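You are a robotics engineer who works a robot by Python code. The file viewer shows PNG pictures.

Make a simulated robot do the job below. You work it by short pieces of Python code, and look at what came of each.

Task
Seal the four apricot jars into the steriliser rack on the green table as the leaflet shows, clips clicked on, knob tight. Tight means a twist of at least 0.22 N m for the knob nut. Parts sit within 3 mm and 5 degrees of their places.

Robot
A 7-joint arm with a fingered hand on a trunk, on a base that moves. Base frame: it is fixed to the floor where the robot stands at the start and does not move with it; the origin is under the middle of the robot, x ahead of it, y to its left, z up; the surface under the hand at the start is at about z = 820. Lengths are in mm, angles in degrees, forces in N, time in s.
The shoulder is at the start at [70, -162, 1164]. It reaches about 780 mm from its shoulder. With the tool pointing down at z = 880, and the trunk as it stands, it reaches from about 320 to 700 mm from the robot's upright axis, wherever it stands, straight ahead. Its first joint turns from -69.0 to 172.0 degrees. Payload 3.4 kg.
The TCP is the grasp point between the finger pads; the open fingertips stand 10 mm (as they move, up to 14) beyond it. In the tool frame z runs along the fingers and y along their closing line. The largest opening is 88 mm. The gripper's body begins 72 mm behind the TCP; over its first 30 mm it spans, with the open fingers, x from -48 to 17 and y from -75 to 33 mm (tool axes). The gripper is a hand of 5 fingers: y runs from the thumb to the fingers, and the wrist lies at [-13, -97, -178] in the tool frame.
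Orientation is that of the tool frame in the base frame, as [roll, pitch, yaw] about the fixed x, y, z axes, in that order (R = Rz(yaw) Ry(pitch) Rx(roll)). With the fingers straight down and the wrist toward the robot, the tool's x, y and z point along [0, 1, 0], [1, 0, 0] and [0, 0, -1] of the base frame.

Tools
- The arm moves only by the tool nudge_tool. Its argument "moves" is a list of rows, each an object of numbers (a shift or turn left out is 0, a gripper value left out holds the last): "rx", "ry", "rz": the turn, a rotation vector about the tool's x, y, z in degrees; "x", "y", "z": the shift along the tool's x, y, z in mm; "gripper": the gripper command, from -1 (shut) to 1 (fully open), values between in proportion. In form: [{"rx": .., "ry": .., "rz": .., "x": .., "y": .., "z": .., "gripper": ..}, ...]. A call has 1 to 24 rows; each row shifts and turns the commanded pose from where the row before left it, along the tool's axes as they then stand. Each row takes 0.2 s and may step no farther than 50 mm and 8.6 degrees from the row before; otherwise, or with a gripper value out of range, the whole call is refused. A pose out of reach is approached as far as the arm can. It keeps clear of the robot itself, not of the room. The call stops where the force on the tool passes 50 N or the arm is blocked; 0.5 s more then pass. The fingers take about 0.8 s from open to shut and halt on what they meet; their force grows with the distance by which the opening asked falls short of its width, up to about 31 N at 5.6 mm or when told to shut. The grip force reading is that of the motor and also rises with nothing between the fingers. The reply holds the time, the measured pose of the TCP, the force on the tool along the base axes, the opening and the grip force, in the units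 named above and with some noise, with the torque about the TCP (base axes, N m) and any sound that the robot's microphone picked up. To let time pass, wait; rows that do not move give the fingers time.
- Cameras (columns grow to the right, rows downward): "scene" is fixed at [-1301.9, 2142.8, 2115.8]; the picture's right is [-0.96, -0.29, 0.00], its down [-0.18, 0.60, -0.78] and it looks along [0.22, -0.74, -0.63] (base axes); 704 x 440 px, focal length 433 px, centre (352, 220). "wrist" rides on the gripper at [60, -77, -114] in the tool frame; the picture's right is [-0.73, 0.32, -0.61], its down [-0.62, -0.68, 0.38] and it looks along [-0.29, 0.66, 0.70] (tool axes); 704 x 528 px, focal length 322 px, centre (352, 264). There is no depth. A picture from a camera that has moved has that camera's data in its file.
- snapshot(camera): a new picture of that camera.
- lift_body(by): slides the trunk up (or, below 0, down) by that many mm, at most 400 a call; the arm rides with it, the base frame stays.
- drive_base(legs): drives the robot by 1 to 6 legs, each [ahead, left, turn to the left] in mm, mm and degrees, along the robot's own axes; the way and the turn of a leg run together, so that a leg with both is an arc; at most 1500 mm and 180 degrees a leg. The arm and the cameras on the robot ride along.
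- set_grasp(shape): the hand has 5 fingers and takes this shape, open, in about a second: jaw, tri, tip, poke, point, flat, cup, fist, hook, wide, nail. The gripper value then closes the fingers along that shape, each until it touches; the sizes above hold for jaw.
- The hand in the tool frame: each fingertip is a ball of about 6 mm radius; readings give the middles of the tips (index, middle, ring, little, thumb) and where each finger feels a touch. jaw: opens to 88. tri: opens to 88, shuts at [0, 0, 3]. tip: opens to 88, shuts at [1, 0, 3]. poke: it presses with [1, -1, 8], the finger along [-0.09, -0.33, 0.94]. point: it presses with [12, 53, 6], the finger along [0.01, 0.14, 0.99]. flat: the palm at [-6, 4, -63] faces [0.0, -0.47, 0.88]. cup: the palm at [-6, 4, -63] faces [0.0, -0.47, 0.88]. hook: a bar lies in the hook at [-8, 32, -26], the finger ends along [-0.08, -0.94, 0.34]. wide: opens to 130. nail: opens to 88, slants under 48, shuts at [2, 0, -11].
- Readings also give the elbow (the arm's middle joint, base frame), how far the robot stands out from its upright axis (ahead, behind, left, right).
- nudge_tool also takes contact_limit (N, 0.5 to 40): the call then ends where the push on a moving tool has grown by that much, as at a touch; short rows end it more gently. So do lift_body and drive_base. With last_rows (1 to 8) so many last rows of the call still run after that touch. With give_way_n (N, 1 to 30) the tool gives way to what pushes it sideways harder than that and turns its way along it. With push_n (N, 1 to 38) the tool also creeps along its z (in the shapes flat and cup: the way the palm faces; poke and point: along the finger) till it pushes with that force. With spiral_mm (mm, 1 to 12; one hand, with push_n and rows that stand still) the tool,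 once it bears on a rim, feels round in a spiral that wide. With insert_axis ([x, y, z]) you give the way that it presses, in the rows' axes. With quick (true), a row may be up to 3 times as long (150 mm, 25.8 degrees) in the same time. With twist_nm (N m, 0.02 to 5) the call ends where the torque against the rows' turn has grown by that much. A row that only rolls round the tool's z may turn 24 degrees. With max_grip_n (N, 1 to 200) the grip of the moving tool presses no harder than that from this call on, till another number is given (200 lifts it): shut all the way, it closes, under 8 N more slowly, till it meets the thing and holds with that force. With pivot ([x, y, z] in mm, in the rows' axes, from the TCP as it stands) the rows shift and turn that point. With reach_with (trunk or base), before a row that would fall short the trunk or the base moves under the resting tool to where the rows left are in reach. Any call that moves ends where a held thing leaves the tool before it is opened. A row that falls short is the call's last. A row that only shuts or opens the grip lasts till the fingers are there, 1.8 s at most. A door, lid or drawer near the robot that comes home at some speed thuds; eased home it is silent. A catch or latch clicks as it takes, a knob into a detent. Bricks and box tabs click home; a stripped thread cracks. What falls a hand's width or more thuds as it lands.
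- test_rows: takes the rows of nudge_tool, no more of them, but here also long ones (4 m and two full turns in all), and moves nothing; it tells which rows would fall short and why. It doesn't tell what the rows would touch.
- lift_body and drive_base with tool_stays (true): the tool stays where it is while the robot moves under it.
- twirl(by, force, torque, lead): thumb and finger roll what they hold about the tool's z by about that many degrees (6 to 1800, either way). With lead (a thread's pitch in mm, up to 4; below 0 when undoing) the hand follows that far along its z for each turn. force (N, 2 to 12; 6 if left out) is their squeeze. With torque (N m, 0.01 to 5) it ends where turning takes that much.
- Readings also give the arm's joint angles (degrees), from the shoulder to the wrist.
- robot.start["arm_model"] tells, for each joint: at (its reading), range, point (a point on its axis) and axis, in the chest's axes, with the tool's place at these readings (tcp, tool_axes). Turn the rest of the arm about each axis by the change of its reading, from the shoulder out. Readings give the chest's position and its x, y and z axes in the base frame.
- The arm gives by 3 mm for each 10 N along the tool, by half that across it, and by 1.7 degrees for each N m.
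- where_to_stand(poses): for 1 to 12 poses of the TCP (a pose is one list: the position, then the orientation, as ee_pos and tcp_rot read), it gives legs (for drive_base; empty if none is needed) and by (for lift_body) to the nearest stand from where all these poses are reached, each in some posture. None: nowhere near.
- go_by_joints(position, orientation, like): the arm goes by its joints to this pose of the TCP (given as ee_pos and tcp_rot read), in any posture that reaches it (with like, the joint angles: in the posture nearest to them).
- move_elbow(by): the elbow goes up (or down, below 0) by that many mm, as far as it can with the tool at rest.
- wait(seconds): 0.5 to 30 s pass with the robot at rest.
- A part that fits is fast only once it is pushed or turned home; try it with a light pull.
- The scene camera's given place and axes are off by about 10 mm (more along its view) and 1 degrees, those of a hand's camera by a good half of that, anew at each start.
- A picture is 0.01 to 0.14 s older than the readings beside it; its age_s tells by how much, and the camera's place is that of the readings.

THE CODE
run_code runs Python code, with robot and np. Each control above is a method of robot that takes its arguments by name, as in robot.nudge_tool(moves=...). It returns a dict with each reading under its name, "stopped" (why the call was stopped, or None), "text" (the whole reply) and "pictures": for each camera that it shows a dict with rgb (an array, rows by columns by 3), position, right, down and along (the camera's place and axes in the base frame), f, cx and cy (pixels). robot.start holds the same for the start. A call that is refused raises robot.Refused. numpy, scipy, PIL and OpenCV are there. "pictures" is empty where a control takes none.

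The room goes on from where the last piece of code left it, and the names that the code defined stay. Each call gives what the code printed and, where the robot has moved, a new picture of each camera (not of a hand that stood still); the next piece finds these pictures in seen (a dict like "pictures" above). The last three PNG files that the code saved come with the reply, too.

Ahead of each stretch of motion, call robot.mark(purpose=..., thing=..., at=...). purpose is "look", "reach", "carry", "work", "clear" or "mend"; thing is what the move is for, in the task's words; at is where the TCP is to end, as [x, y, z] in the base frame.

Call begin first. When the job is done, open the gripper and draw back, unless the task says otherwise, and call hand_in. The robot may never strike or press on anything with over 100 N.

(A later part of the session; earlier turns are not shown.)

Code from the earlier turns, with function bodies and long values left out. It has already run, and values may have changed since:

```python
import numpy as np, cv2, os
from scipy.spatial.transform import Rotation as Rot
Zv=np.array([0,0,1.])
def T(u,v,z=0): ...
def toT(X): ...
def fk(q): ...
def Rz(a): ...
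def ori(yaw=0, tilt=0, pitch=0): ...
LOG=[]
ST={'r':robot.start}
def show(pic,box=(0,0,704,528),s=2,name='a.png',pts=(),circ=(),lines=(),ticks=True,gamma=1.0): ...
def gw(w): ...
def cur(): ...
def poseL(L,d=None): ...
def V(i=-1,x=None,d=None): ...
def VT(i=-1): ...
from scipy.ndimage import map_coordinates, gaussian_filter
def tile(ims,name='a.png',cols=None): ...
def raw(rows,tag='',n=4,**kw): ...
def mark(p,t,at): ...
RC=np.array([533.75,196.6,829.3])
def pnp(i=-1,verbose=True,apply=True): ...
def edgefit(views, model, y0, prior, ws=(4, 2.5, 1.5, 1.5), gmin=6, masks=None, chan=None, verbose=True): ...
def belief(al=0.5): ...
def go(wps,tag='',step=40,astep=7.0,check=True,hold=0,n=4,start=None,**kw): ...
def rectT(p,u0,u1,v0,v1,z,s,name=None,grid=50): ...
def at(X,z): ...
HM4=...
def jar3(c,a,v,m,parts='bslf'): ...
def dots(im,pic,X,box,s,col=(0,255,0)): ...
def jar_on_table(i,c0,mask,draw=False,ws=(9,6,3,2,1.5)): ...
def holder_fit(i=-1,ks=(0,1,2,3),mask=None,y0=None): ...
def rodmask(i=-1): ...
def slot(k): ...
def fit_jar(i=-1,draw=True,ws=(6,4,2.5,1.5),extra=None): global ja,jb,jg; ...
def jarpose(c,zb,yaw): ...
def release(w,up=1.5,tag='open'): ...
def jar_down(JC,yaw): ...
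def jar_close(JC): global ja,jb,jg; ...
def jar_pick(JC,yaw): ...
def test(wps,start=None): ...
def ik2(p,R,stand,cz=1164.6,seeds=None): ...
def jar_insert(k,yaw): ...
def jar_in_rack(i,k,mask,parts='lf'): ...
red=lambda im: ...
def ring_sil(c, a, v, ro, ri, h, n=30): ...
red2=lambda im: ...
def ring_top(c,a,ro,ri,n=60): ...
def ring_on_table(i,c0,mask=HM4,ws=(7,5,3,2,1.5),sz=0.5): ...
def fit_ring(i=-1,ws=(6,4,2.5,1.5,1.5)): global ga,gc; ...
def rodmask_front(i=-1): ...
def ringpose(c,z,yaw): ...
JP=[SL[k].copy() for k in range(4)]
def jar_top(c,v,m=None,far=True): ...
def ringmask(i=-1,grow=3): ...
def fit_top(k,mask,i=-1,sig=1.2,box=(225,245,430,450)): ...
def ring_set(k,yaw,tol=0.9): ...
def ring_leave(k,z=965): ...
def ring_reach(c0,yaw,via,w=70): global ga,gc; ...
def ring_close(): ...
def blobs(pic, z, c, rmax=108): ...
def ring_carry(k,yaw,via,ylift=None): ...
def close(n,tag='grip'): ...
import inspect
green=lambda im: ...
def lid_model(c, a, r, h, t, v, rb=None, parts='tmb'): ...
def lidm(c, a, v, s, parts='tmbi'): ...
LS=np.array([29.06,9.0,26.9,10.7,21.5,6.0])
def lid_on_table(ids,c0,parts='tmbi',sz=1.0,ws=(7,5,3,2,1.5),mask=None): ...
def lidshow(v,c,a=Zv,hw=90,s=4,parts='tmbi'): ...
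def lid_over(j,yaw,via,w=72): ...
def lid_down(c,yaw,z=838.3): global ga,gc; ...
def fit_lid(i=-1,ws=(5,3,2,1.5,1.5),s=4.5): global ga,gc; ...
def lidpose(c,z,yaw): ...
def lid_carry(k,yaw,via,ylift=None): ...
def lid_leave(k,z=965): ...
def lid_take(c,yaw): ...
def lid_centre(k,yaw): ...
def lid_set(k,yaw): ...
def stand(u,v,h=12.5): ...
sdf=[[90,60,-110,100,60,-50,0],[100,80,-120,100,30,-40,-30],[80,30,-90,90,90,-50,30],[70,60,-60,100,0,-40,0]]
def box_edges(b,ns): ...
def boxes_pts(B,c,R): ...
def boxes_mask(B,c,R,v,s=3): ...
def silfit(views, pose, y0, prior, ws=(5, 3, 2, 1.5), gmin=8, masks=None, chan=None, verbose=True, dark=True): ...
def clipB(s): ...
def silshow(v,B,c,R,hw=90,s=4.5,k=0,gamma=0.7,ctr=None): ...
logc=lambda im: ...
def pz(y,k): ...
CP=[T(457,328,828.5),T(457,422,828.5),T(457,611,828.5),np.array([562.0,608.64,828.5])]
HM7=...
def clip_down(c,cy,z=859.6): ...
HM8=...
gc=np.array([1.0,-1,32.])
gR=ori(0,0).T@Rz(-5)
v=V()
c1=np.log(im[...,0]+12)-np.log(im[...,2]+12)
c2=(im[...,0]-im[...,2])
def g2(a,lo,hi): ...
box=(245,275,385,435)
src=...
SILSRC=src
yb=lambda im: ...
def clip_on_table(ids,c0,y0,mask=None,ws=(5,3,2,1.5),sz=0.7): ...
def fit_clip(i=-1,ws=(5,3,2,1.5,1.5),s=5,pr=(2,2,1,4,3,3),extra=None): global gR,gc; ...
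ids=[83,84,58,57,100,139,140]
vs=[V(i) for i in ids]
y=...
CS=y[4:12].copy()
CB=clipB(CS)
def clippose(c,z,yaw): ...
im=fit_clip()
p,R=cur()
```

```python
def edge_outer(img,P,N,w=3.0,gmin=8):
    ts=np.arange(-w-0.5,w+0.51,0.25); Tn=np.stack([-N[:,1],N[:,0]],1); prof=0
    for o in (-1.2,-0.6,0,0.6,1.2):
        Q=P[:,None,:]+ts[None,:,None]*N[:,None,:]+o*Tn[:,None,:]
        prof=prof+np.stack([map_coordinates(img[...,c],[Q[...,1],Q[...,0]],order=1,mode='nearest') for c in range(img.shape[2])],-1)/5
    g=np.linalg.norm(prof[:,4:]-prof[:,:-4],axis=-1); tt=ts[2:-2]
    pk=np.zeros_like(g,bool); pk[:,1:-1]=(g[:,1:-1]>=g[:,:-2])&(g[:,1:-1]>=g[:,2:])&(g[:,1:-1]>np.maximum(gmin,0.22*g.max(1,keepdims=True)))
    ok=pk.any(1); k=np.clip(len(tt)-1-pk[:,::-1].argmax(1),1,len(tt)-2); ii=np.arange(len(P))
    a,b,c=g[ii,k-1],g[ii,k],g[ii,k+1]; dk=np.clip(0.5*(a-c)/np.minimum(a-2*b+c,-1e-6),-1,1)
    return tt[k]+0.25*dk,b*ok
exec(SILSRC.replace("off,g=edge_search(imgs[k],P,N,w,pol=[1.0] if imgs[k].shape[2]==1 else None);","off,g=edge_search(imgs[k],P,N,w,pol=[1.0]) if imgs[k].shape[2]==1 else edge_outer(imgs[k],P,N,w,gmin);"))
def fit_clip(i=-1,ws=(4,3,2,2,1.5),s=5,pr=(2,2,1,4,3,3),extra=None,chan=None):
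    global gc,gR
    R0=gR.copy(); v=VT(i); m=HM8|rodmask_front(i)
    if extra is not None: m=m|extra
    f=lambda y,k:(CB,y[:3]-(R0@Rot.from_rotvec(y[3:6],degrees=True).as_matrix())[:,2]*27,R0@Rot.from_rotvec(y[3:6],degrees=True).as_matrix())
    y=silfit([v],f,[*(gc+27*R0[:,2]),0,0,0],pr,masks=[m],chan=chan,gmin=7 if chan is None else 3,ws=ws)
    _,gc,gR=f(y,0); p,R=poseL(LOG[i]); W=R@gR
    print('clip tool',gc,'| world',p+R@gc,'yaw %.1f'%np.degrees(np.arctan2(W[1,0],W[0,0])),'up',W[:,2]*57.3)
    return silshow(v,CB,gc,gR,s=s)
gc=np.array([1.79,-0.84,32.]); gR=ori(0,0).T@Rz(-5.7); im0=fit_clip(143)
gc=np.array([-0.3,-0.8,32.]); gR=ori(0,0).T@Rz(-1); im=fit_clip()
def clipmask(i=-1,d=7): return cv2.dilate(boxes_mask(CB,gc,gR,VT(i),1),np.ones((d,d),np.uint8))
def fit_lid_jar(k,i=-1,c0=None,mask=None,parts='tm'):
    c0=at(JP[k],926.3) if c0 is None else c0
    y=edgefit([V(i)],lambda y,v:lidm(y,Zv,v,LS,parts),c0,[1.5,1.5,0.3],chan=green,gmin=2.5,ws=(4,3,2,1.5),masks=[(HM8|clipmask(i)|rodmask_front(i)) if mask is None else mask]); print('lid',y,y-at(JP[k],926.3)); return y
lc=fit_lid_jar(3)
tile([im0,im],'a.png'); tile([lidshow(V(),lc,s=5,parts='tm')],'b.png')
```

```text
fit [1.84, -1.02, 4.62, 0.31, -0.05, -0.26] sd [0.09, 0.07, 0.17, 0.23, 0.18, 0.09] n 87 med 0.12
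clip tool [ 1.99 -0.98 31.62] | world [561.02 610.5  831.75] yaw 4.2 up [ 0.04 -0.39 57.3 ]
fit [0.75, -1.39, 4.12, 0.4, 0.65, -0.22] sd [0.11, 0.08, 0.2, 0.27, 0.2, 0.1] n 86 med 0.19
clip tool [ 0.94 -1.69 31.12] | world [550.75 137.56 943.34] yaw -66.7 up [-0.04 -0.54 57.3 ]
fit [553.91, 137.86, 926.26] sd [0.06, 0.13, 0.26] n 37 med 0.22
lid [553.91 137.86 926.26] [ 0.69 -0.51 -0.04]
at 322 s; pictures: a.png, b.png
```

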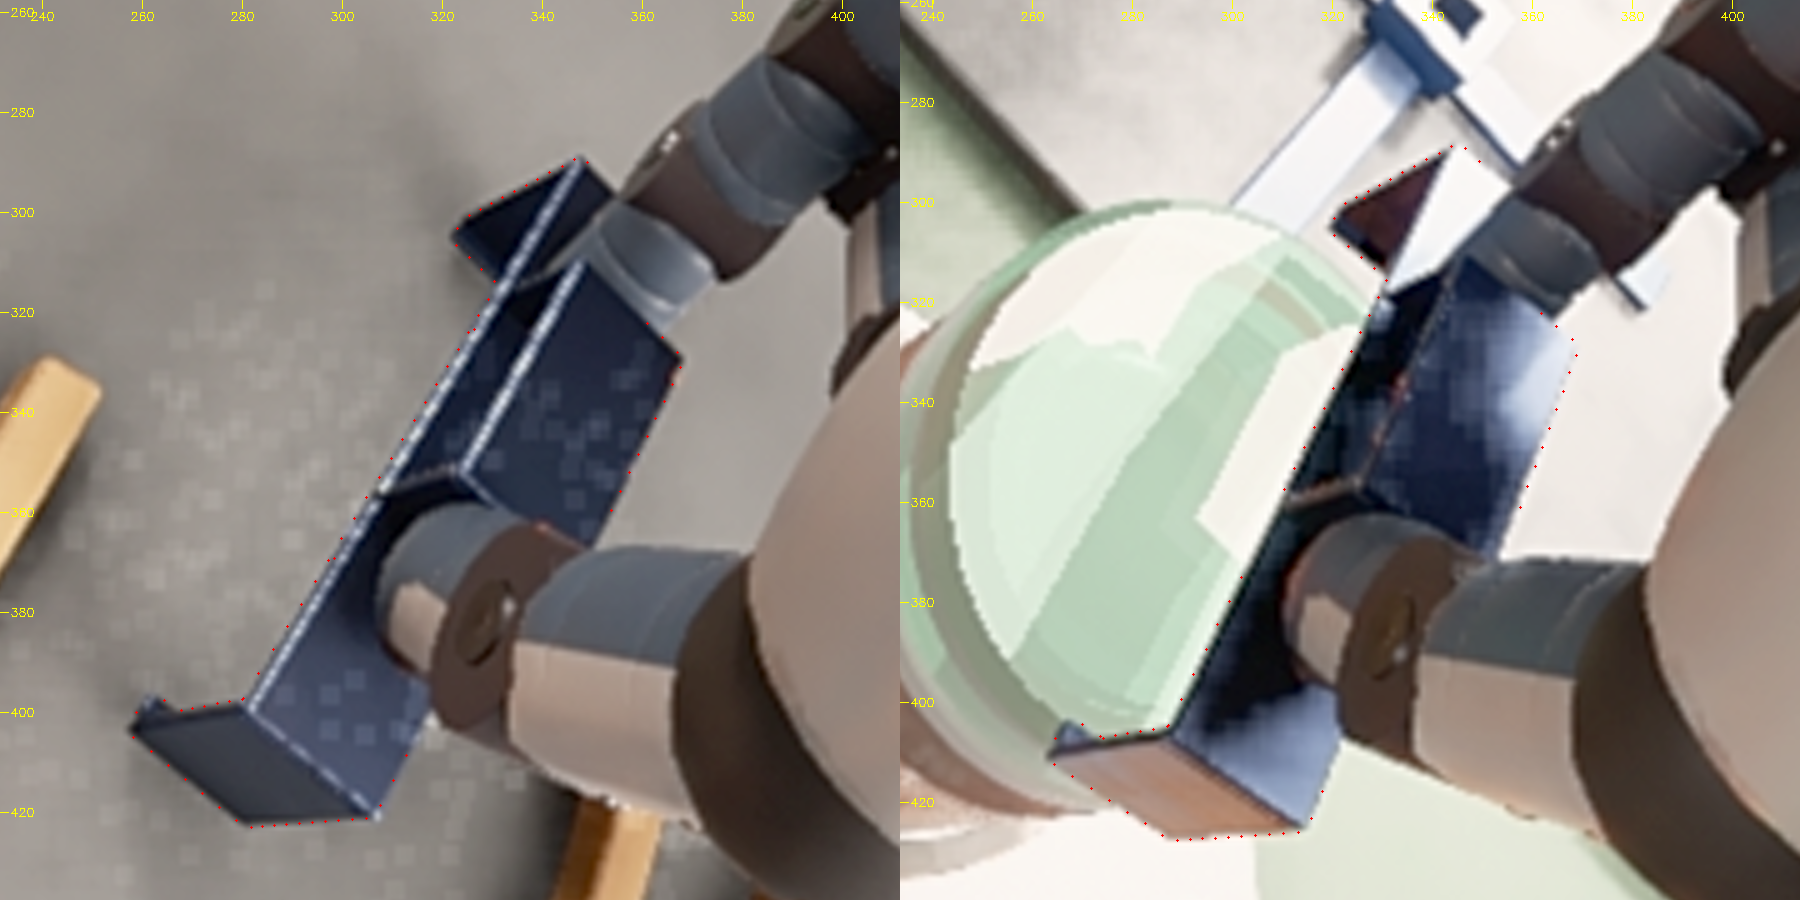

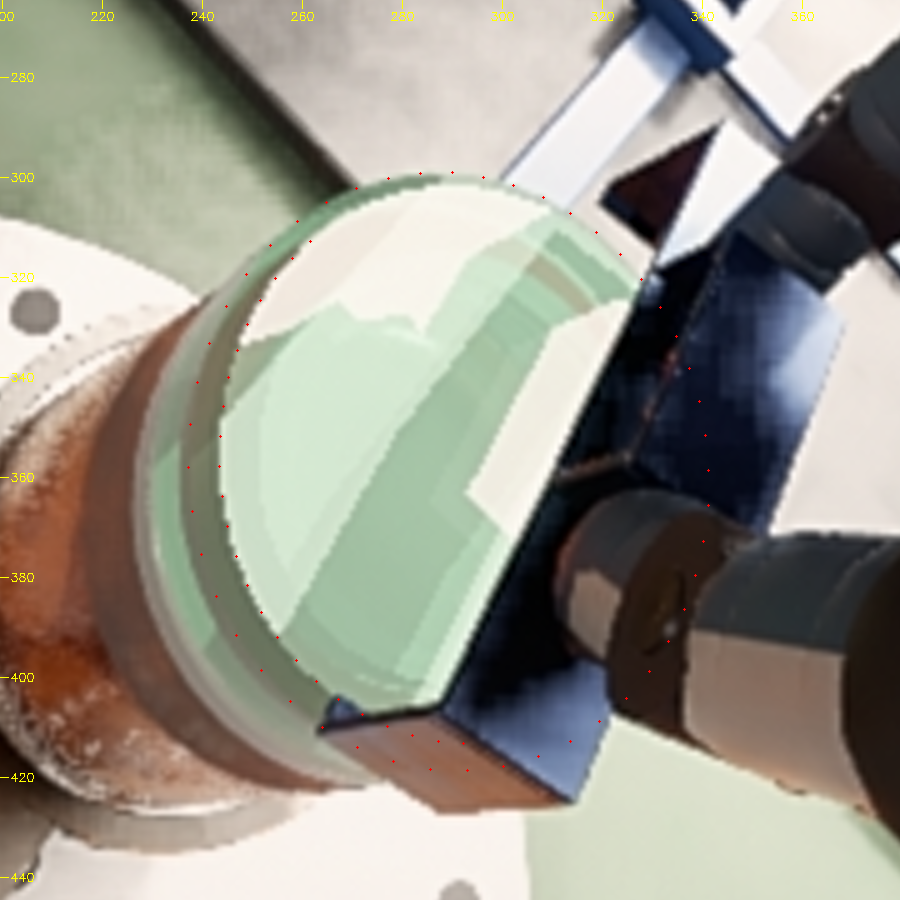

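```python
gc=gc+np.array([-59,75,145.])/145*(31.8-gc[2]); im=fit_clip(pr=(2,2,0.15,4,3,3))
tgt=at((lc+at(JP[3],926.3))/2,917)
go([clippose(tgt,939.5,-70.95)],'centre',step=3,astep=3,start=belief(0.2),hold=1)
pnp(); im=fit_clip(pr=(2,2,0.15,4,3,3)); lc=fit_lid_jar(3,c0=lc); p,R=cur(); print('offset',p+R@gc-tgt, 'in clip axes',Rz(-70.95).T@(p+R@gc-tgt))
tile([im,lidshow(V(),lc,s=5,parts='tm')],'a.png')
```

```text
fit [0.52, -1.28, 4.61, 0.17, -0.14, 0.08] sd [0.07, 0.07, 0.12, 0.25, 0.2, 0.1] n 87 med 0.22
clip tool [ 0.79 -1.51 31.6 ] | world [550.69 137.34 942.85] yaw -66.6 up [-0.26 -0.47 57.3 ]
t 322.8 stop None | pos [553.98 138.73 970.69] T [570.87  15.54 970.69] F [0.0, -0.8, -0.1] M [-0.01, 0.01, -0.03] w 17.9 gf 4.2 q [98, 69, -116, 70, -120, 72, -87]
    touch : [[-0.4, 9.5, 4.1], None, None, None, [-0.4, -14.2, 1.5]]
   log 145 centre err [ 0.43  1.94 -0.44] [-0.04  0.23  0.35]
pnp n 4 d [-0.41 -0.95  0.32 -0.03 -0.02 -0.1 ] med 0.07 max 0.1
fit [0.57, -1.25, 4.52, 0.09, 0.34, -0.1] sd [0.07, 0.07, 0.12, 0.25, 0.22, 0.1] n 84 med 0.19
clip tool [ 0.89 -1.64 31.52] | world [553.5  139.23 939.46] yaw -70.8 up [ 0.24 -0.28 57.3 ]
fit [553.95, 138.03, 926.19] sd [0.06, 0.15, 0.28] n 31 med 0.13
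lid [553.95 138.03 926.19] [ 0.73 -0.34 -0.11]
offset [-0.07  1.11 22.46] in clip axes [-1.07  0.3  22.46]
at 323 s; pictures: scene, wrist, a.png
```

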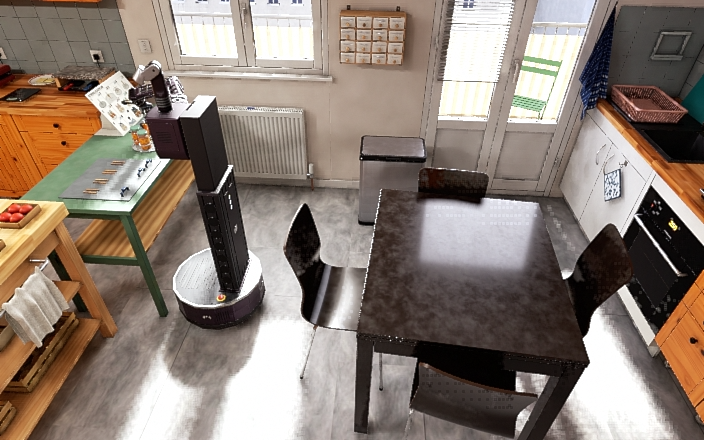

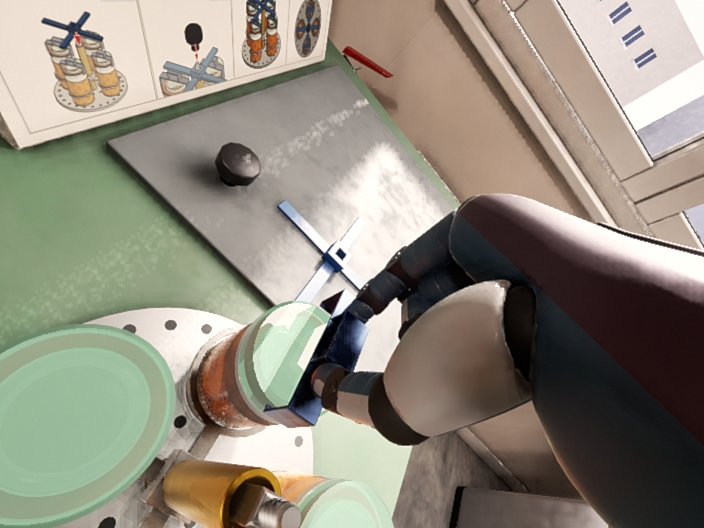

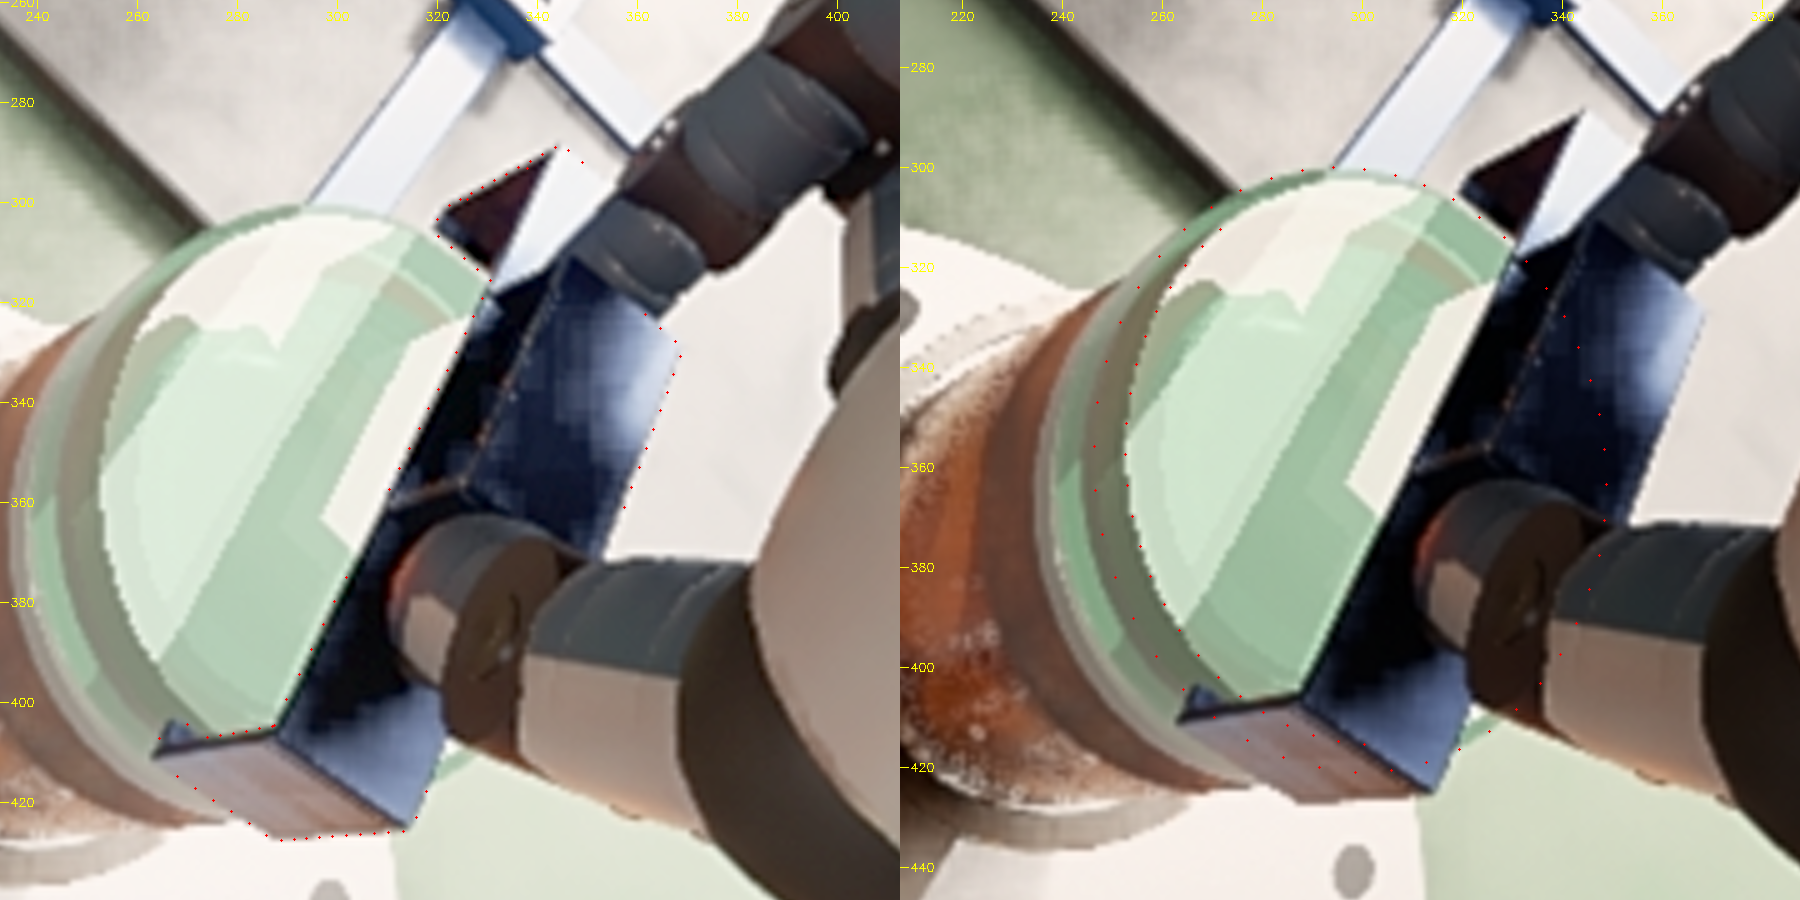

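```python
r=go([clippose(tgt,938,-70.95),(*clippose(tgt,916,-70.95),None,2.0)],'clip down',step=1.5,contact_limit=3,hold=2,start=belief(0.1))
pnp(); im=fit_clip(pr=(2,2,0.3,4,3,3)); p,R=cur(); print('offset in clip axes',Rz(-70.95).T@(p+R@gc-tgt)); print(r['text'])
tile([im],'a.png')
```

```text
t 326.0 stop None | pos [553.34 136.08 950.39] T [569.68  13.09 950.39] F [0.2, 0.7, 2.2] M [0.01, -0.03, 0.0] w 17.9 gf 5.6 q [95, 68, -116, 69, -120, 69, -85]
    mean force : [0.57, 0.4, 1.97]
    touch : [[1.9, 10.6, 4.8], None, None, None, [-0.1, -13.9, 1.9]]
   log 146 clip down err [-0.15 -0.74  2.84] [ 0.2  -0.13  0.05]
pnp n 3 d [-0.25 -0.98  0.02 -0.02 -0.02 -0.07] med 0.03 max 0.05
fit [0.72, -1.52, 4.16, 0.0, 0.46, 0.19] sd [0.09, 0.07, 0.15, 0.32, 0.19, 0.11] n 80 med 0.18
clip tool [ 1.05 -2.13 31.15] | world [553.23 137.01 919.23] yaw -70.8 up [-0.01 -0.62 57.3 ]
offset in clip axes [ 0.94 -0.68  2.23]
t: 326.0
ee_pos: [554.0, 135.3, 950.1]
tcp_rot: [179.4, 0.5, 20.3]
force: [0.2, 0.7, 2.2]
mean force: [0.57, 0.4, 1.97]
ft_torque: [0.01, -0.03, 0.0]
gripper_width: 17.9
grasp_force: 5.6
shape: tip
fingertips: [[-0.4, 14.0, 3.7], [-6.6, -2.0, -48.7], [-21.1, -4.4, -53.9], [-30.7, -5.3, -59.0], [-0.4, -18.5, 1.5]]
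touch: [[1.9, 10.6, 4.8], -, -, -, [-0.1, -13.9, 1.9]]
joint angles: [94.8, 68.0, -116.5, 68.6, -120.3, 69.2, -85.0]
elbow: [260.9, 207.2, 1213.5]
joints allow a turn about the tool's z of: [40.0, -60.0]
trunk travel left (down, up): [-698.0, 242.0]
robot x, y, heading: [-39.5, 586.4, 12.6]
stands out: [547.0, 261.0, 261.0, 610.0]
chest position: [-39.3, 588.3, 1212.9]
chest axes: [[0.976, 0.2176, -0.0004], [-0.2176, 0.976, 0.0023], [0.0009, -0.0021, 1.0]]
at 326 s; pictures: scene, wrist, a.png
```

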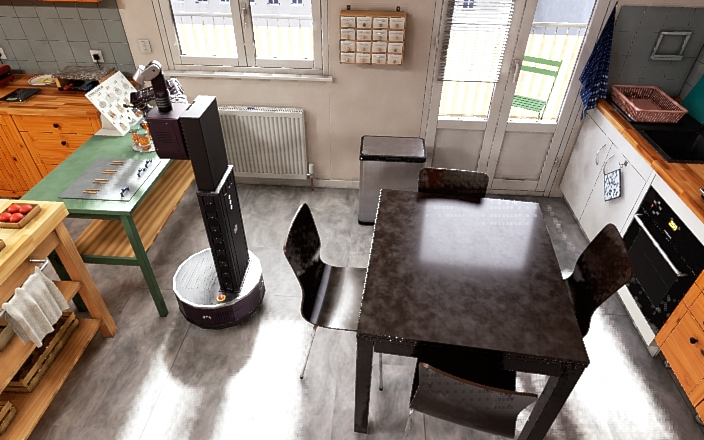

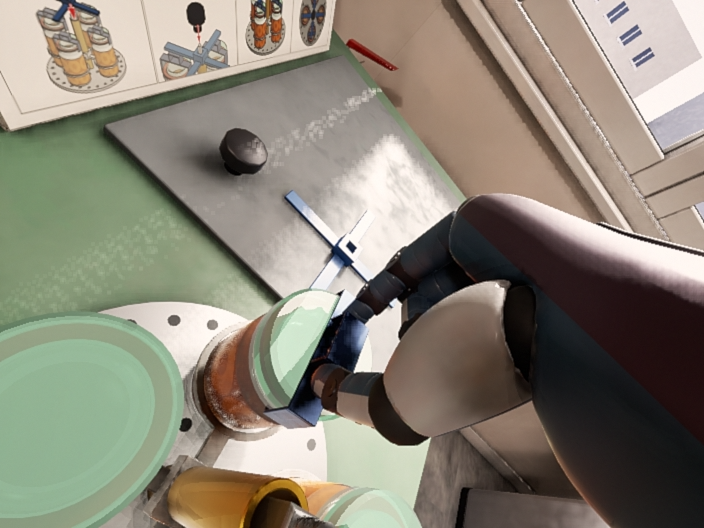

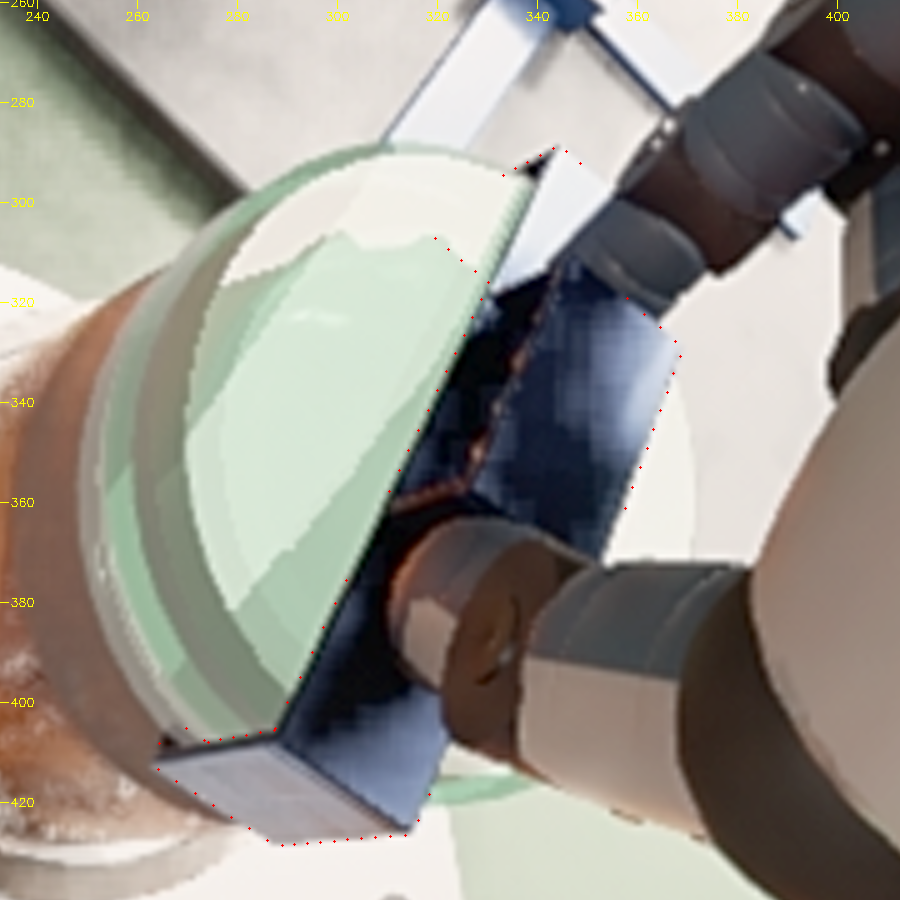

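```python
p,R=cur(); mark('work','clip',p-[0,0,2.5])
d=R.T@np.array([0,0,-1.0])
r=raw([dict(x=float(d[0]),y=float(d[1]),z=float(d[2]))]*7+[{'x':0.0}]*2,'press',contact_limit=12); ST['tgt']=None
print(r['text'])
pnp(); im=fit_clip(pr=(2,2,0.7,4,3,3)); p,R=cur(); print('offset in clip axes',Rz(-70.95).T@(p+R@gc-tgt)); tile([im],'a.png')
```

```text
t 328.2 stop stopped in row 9: the force on the tool changed by as much as was asked; the commanded pose now lies on the row's line, as far along as the tool got | pos [555.6  135.57 949.16] T [571.78  12.1  949.16] F [-0.7, -0.5, 2.3] M [-0.02, -0.02, -0.03] w 17.5 gf 4.3 q [94, 68, -116, 68, -121, 69, -84]
    mean force : [-0.65, -1.17, 14.68]
    touch : [[1.0, 11.0, 5.5], None, None, None, [0.1, -13.4, 2.9]]
    heard : snap
    stopped in row 9 : the force on the tool changed by as much as was asked; the commanded pose now lies on the row's line, as far along as the tool got
   log 147 press
t: 328.2
ee_pos: [555.8, 135.4, 948.9]
tcp_rot: [178.9, 0.1, 20.3]
force: [-0.7, -0.5, 2.3]
mean force: [-0.65, -1.17, 14.68]
ft_torque: [-0.02, -0.02, -0.03]
gripper_width: 17.5
grasp_force: 4.3
shape: tip
fingertips: [[-0.4, 14.0, 3.7], [-7.1, -2.1, -48.0], [-21.1, -4.4, -53.9], [-30.7, -5.3, -59.0], [-0.4, -18.5, 1.5]]
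touch: [[1.0, 11.0, 5.5], -, -, -, [0.1, -13.4, 2.9]]
joint angles: [94.4, 67.8, -116.3, 68.3, -120.6, 68.8, -84.5]
elbow: [259.2, 208.4, 1212.6]
joints allow a turn about the tool's z of: [40.0, -60.0]
trunk travel left (down, up): [-699.0, 241.0]
robot x, y, heading: [-39.6, 586.4, 12.6]
stands out: [547.0, 261.0, 261.0, 610.0]
chest position: [-39.8, 587.6, 1212.8]
chest axes: [[0.976, 0.2177, 0.0], [-0.2177, 0.976, 0.0022], [0.0005, -0.0021, 1.0]]
heard: snap
stopped in row 9: the force on the tool changed by as much as was asked; the commanded pose now lies on the row's line, as far along as the tool got
pnp n 3 d [-1.12 -0.29  0.09 -0.    0.   -0.07] med 0.04 max 0.04
fit [0.36, -1.77, 3.89, -0.64, -0.02, 1.5] sd [0.1, 0.08, 0.18, 0.38, 0.21, 0.13] n 71 med 0.2
clip tool [ 0.38 -2.37 30.88] | world [554.19 137.09 918.33] yaw -69.4 up [ 0.08 -0.22 57.3 ]
offset in clip axes [1.17 0.25 1.33]
at 328 s; pictures: scene, wrist, a.png
```

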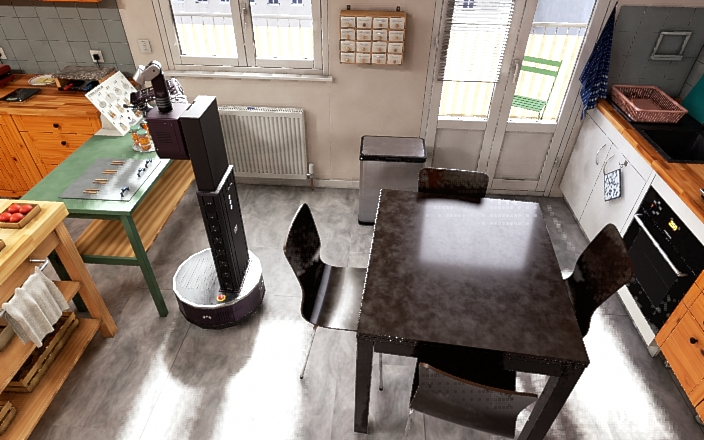

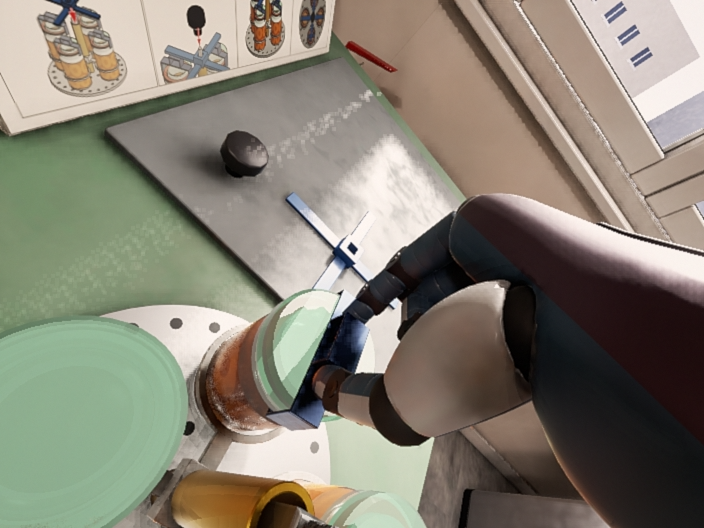

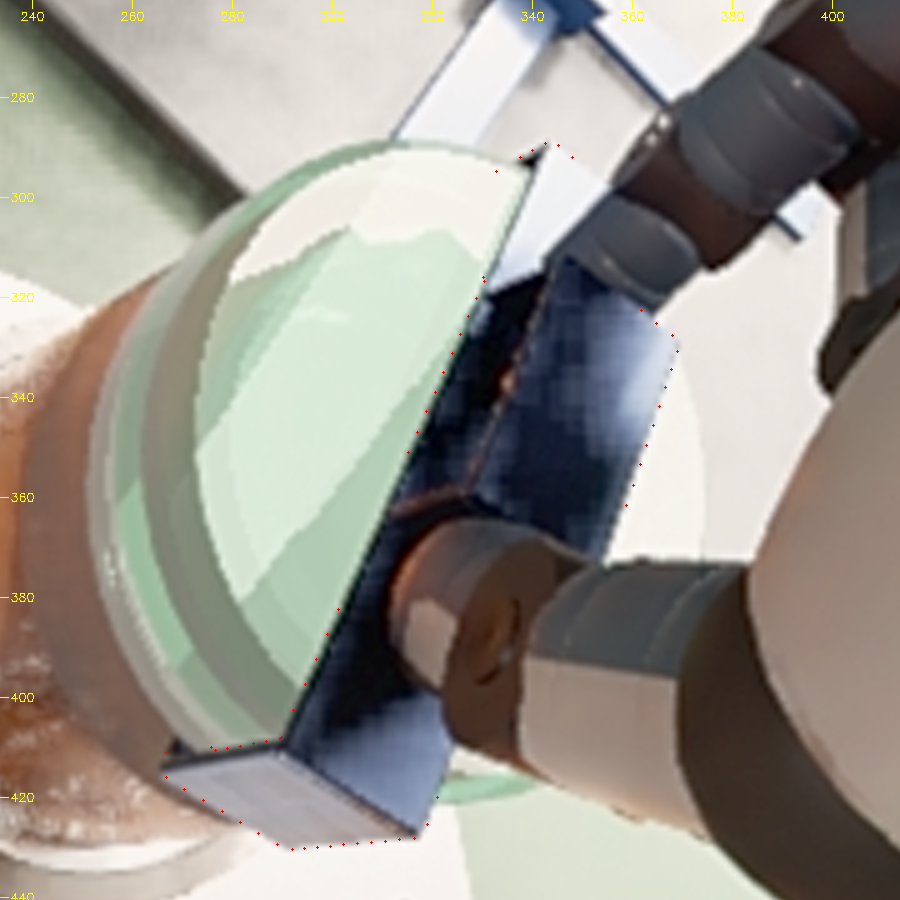

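```python
print([ (i,LOG[i]['r']['force']) for i in (44,45,53,60,61,69)])
p,R=cur(); d=R.T@np.array([0,0,0.7])
r=raw([dict(x=float(d[0]),y=float(d[1]),z=float(d[2]))]*4+[{'x':0.0}]*3,'pull',contact_limit=5); ST['tgt']=None
print(cur()[0]-p)
pnp(); im=fit_clip(pr=(2,2,0.7,4,3,3)); p,R=cur(); print('offset in clip axes',Rz(-70.95).T@(p+R@gc-tgt)); tile([im],'a.png')
```

```text
[(44, [0.5, -0.4, -2.6]), (45, [-0.1, -0.8, -3.0]), (53, [-0.1, 0.1, -2.7]), (60, [0.1, 0.0, -3.3]), (61, [-0.2, 0.0, -3.6]), (69, [-0.8, 0.0, -2.6])]
t 330.4 stop None | pos [555.93 136.25 949.89] T [572.24  12.69 949.89] F [-1.1, 0.5, -1.9] M [0.01, 0.01, 0.0] w 16.4 gf 4.4 q [95, 68, -116, 69, -121, 69, -85]
    mean force : [-0.68, 0.28, -1.35]
    touch : [[-0.5, 10.6, 3.9], None, None, None, [0.2, -14.7, 3.1]]
   log 148 pull
[1.45 0.97 0.63]
pnp n 3 d [-0.9  -0.47  0.4  -0.01 -0.   -0.06] med 0.05 max 0.08
fit [0.81, -1.79, 4.79, 0.2, 0.04, -0.9] sd [0.1, 0.09, 0.17, 0.35, 0.22, 0.13] n 78 med 0.2
clip tool [ 0.93 -2.42 31.78] | world [555.15 137.83 918.47] yaw -70.2 up [ 0.05 -0.36 57.3 ]
offset in clip axes [0.79 1.4  1.47]
at 330 s; pictures: scene, wrist, a.png
```

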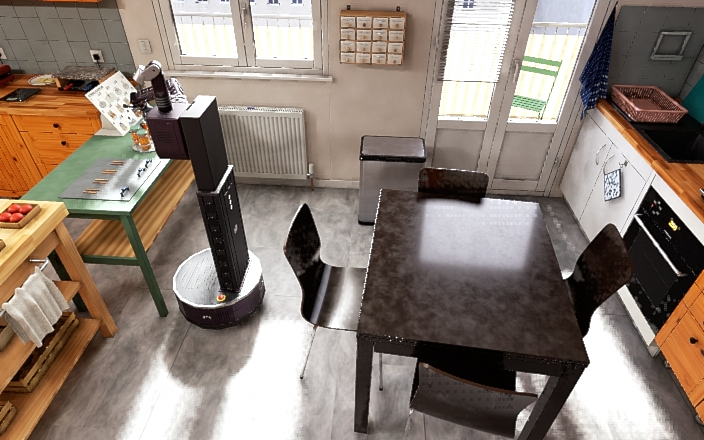

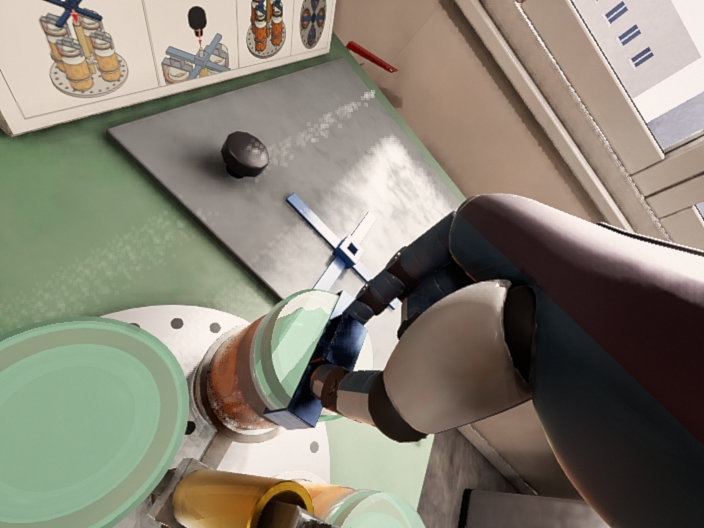

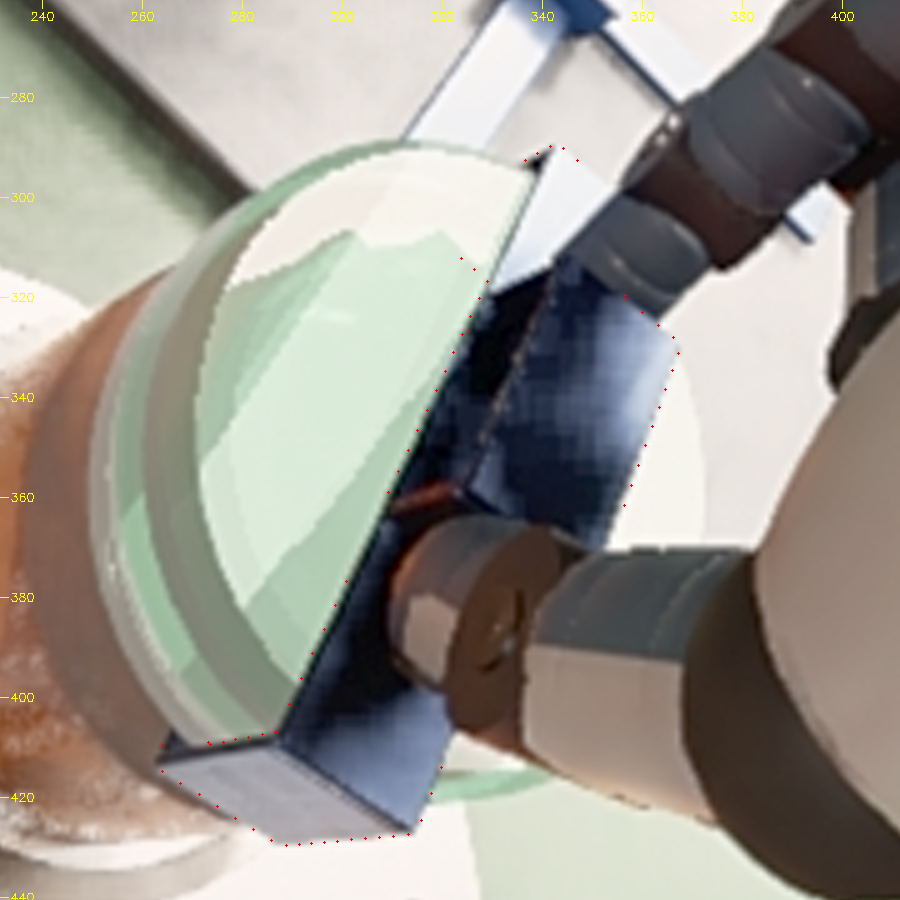

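```python
p,R=cur(); mark('clear','clip',at(p,1000))
raw([{'gripper':gw(36)}],'open'); ST['tgt']=None
p,R=cur(); go([(p+[0,0,16],R,None,16),(at(p,1000),R)],'up',step=25); pnp()
def clip_on_jar(k,i=-1,yaw=-70.95,mask=None,s=5):
    f=lambda y,kk:(CB,y[:3],Rz(y[3])@Rot.from_rotvec([y[4],y[5],0],degrees=True).as_matrix())
    y=silfit([V(i)],f,[*JP[k][:2],918,yaw,0,0],[2,2,1,3,1.5,1.5],masks=[(HM7 if mask is None else mask)|rodmask_front(i)],gmin=7,ws=(4,3,2,2,1.5))
    print('clip on jar',k,y[:3]-at(JP[k],918),'yaw',round(y[3],1),'tilt',y[4:]); return silshow(V(i),*f(y,0),s=s)
im=clip_on_jar(3); tile([im],'a.png')
```

```text
t 331.7 stop None | pos [555.61 135.6  950.57] T [571.79  12.13 950.57] F [-0.2, -0.7, -0.2] M [0.04, -0.04, -0.01] w 34.8 gf 0.1 q [95, 68, -116, 69, -121, 69, -85]
    mean force : [-0.25, 0.18, -0.49]
   log 149 open
t 333.1 stop None | pos [ 555.24  136.51 1001.47] T [ 571.62   13.1  1001.47] F [-0.8, 0.6, -0.9] M [-0.03, 0.0, -0.01] w 34.8 gf 0.1 q [102, 70, -113, 71, -121, 77, -90]
   log 150 up err [-0.37  0.92  1.47] [-0.01 -0.04  0.01]
pnp n 5 d [-0.08  0.06 -0.4  -0.    0.01 -0.03] med 0.04 max 0.06
fit [555.1, 138.02, 919.01, -70.62, -0.13, 0.47] sd [0.12, 0.13, 0.24, 0.12, 0.3, 0.24] n 137 med 0.22
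clip on jar 3 [ 1.88 -0.36  1.01] yaw -70.6 tilt [-0.13  0.47]
at 333 s; pictures: scene, wrist, a.png
```

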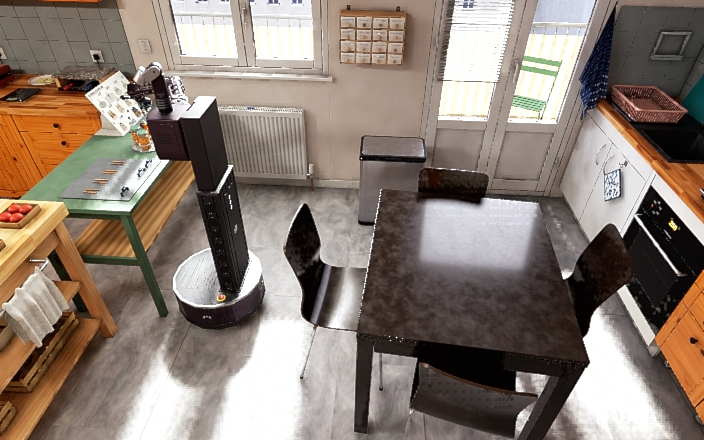

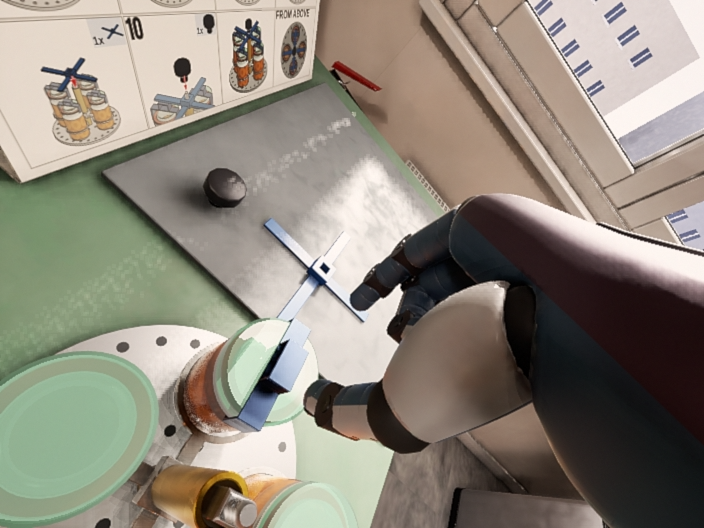

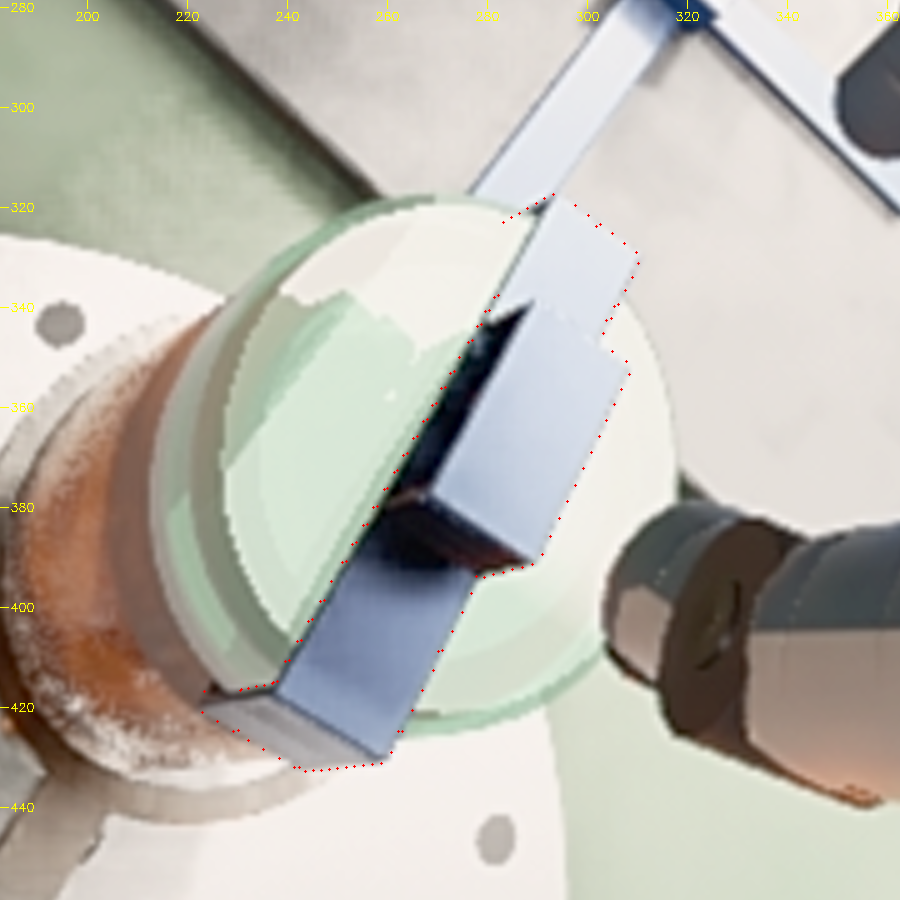

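```python
st0=ST['r']['robot x, y, heading']; cz=ST['r']['chest position'][2]; q0=np.array(ST['r']['joint angles'])
HB=np.array([[x,y,z] for x in (-48,20) for y in (-57,40) for z in (10,-109)]+[[60,-77,-114],[-13,-97,-178]],float)
def sweep(q0,q1,st,cz,n=11):
    for t in np.linspace(0,1,n):
        pp,RR,_,_=fk(q0+(q1-q0)*t); P=Rz(st[2])@pp+[st[0],st[1],cz]; Rw=Rz(st[2])@RR; H=P+HB@Rw.T
        print(round(t,1),toT(P).round(),'lowest',H[:,2].min().round(),'rod dist',np.linalg.norm(H[:,:2]-RC[:2],axis=1).min().round(),'tool z',Rw[:,2].round(2))
m,q1=ik2(at(CP[2],960),ori(102.5,0),st0,cz,sdf); print(m,q1.round())
sweep(q0,q1,st0,cz)
```

```text
22.946071770081602 [  90.   36. -105.  121.   86.  -40.   -6.]
0.0 [ 572.   12. 1003.] lowest 992.0 rod dist 20.0 tool z [ 0.01 -0.02 -1.  ]
0.1 [629. 138. 984.] lowest 948.0 rod dist 24.0 tool z [ 0.1   0.42 -0.9 ]
0.2 [661. 265. 997.] lowest 945.0 rod dist 90.0 tool z [ 0.13  0.77 -0.62]
0.3 [ 675.  372. 1034.] lowest 981.0 rod dist 174.0 tool z [ 0.19  0.95 -0.25]
0.4 [ 683.  449. 1075.] lowest 1026.0 rod dist 220.0 tool z [0.32 0.94 0.08]
0.5 [ 688.  499. 1103.] lowest 1035.0 rod dist 264.0 tool z [0.54 0.81 0.22]
0.6 [ 690.  532. 1104.] lowest 1050.0 rod dist 306.0 tool z [0.75 0.65 0.13]
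0.7 [ 676.  559. 1076.] lowest 1045.0 rod dist 346.0 tool z [ 0.85  0.5  -0.17]
0.8 [ 634.  585. 1030.] lowest 1008.0 rod dist 382.0 tool z [ 0.74  0.37 -0.55]
0.9 [559. 605. 985.] lowest 962.0 rod dist 416.0 tool z [ 0.43  0.22 -0.88]
1.0 [457. 611. 960.] lowest 950.0 rod dist 447.0 tool z [-0. -0. -1.]
at 333 s; pictures: none, as the robot has not moved
```

```python
XC=T(569,-157,840); KC=T(712,-133,850)
tasks=[('C1',at(CP[0],860),102.5),('C2',at(CP[1],860),102.5),('S0',at(JP[0],948),109),('S0h',at(JP[0],1020),109),('S1',at(JP[1],948),109),('S2',at(JP[2],948),109),('S2h',at(JP[2],1020),109),('X',XC,12.5),('Xr',at(RC,1000),19),('K',KC,20),('Kr',at(RC,1000),40)]
print([t[0] for t in tasks])
for u,v,h in [(88,250,12.5),(88,200,12.5),(88,150,12.5),(70,200,12.5),(88,200,25),(88,250,25)]:
    for czz in (1164,1214):
        print((u,v,h),czz,[round(ik2(c,ori(yw,0),stand(u,v,h),czz,sdf[:2])[0]) for nm,c,yw in tasks])
```

```text
['C1', 'C2', 'S0', 'S0h', 'S1', 'S2', 'S2h', 'X', 'Xr', 'K', 'Kr']
(88, 250, 12.5) 1164 [31, 32, 15, 10, 27, 24, 18, 49, 18, 46, 23]
(88, 250, 12.5) 1214 [37, 32, 18, 14, 30, 28, 22, 55, 19, 39, 24]
(88, 200, 12.5) 1164 [37, 23, 19, 13, 30, 29, 23, 42, 18, 46, 22]
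(88, 200, 12.5) 1214 [39, 18, 22, 15, 33, 32, 27, 48, 18, 50, 22]
(88, 150, 12.5) 1164 [31, 14, 22, 17, 33, 33, 28, 36, 19, 45, 22]
(88, 150, 12.5) 1214 [31, 13, 25, 21, 35, 35, 32, 42, 20, 49, 22]
(70, 200, 12.5) 1164 [39, 23, 16, 11, 29, 28, 23, 45, 22, 46, 26]
(70, 200, 12.5) 1214 [39, 22, 19, 15, 31, 31, 26, 50, 23, 42, 26]
(88, 200, 25) 1164 [28, 38, 21, 16, 30, 26, 18, 38, 10, 48, 14]
(88, 200, 25) 1214 [33, 37, 25, 20, 34, 29, 23, 44, 10, 54, 14]
(88, 250, 25) 1164 [22, 34, 17, 11, 26, 19, 10, 47, 11, 49, 16]
(88, 250, 25) 1214 [28, 39, 20, 15, 30, 26, 16, 53, 12, 51, 17]
at 333 s; pictures: none, as the robot has not moved
```

```python
Pm=T(560,260,1010); m,qm=ik2(Pm,ori(-35,0),st0,cz,[q0.tolist()]); print(m,qm.round())
m,q1=ik2(at(CP[2],915),ori(102.5,0),st0,cz,sdf); print(m,q1.round())
sweep(qm,q1,st0,cz)
p,R=cur(); print(test([(T(566,100,1012),ori(-58,0)),(Pm,ori(-35,0))]))
ims=[]
for j,i in [(0,100),(2,125),(1,91),(1,1)]:
    ims.append(rectT(V(i),400,520,280,660,850,3.5,None,20))
tile(ims,'a.png',1)
```

```text
4.782869344733925 [ 125.   61. -139.  119. -121.   76.  -71.]
25.984819341710704 [  82.   35. -104.  118.   79.  -40.   -7.]
0.0 [ 560.  260. 1010.] lowest 1000.0 rod dist 122.0 tool z [-0.  0. -1.]
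0.1 [532. 349. 982.] lowest 950.0 rod dist 176.0 tool z [-0.21  0.36 -0.91]
0.2 [508. 436. 984.] lowest 941.0 rod dist 249.0 tool z [-0.33  0.67 -0.66]
0.3 [ 498.  511. 1008.] lowest 967.0 rod dist 310.0 tool z [-0.28  0.89 -0.35]
0.4 [ 507.  567. 1039.] lowest 995.0 rod dist 329.0 tool z [-0.08  0.99 -0.09]
0.5 [ 531.  600. 1060.] lowest 1013.0 rod dist 348.0 tool z [0.22 0.97 0.03]
0.6 [ 559.  615. 1059.] lowest 1020.0 rod dist 368.0 tool z [ 0.51  0.86 -0.04]
0.7 [ 576.  618. 1032.] lowest 1001.0 rod dist 388.0 tool z [ 0.68  0.67 -0.29]
0.8 [567. 616. 988.] lowest 965.0 rod dist 408.0 tool z [ 0.65  0.45 -0.62]
0.9 [526. 613. 943.] lowest 922.0 rod dist 428.0 tool z [ 0.4   0.22 -0.89]
1.0 [457. 611. 915.] lowest 905.0 rod dist 447.0 tool z [-0. -0. -1.]
every row is in reach
at 333 s; pictures: scene, wrist, a.png
```

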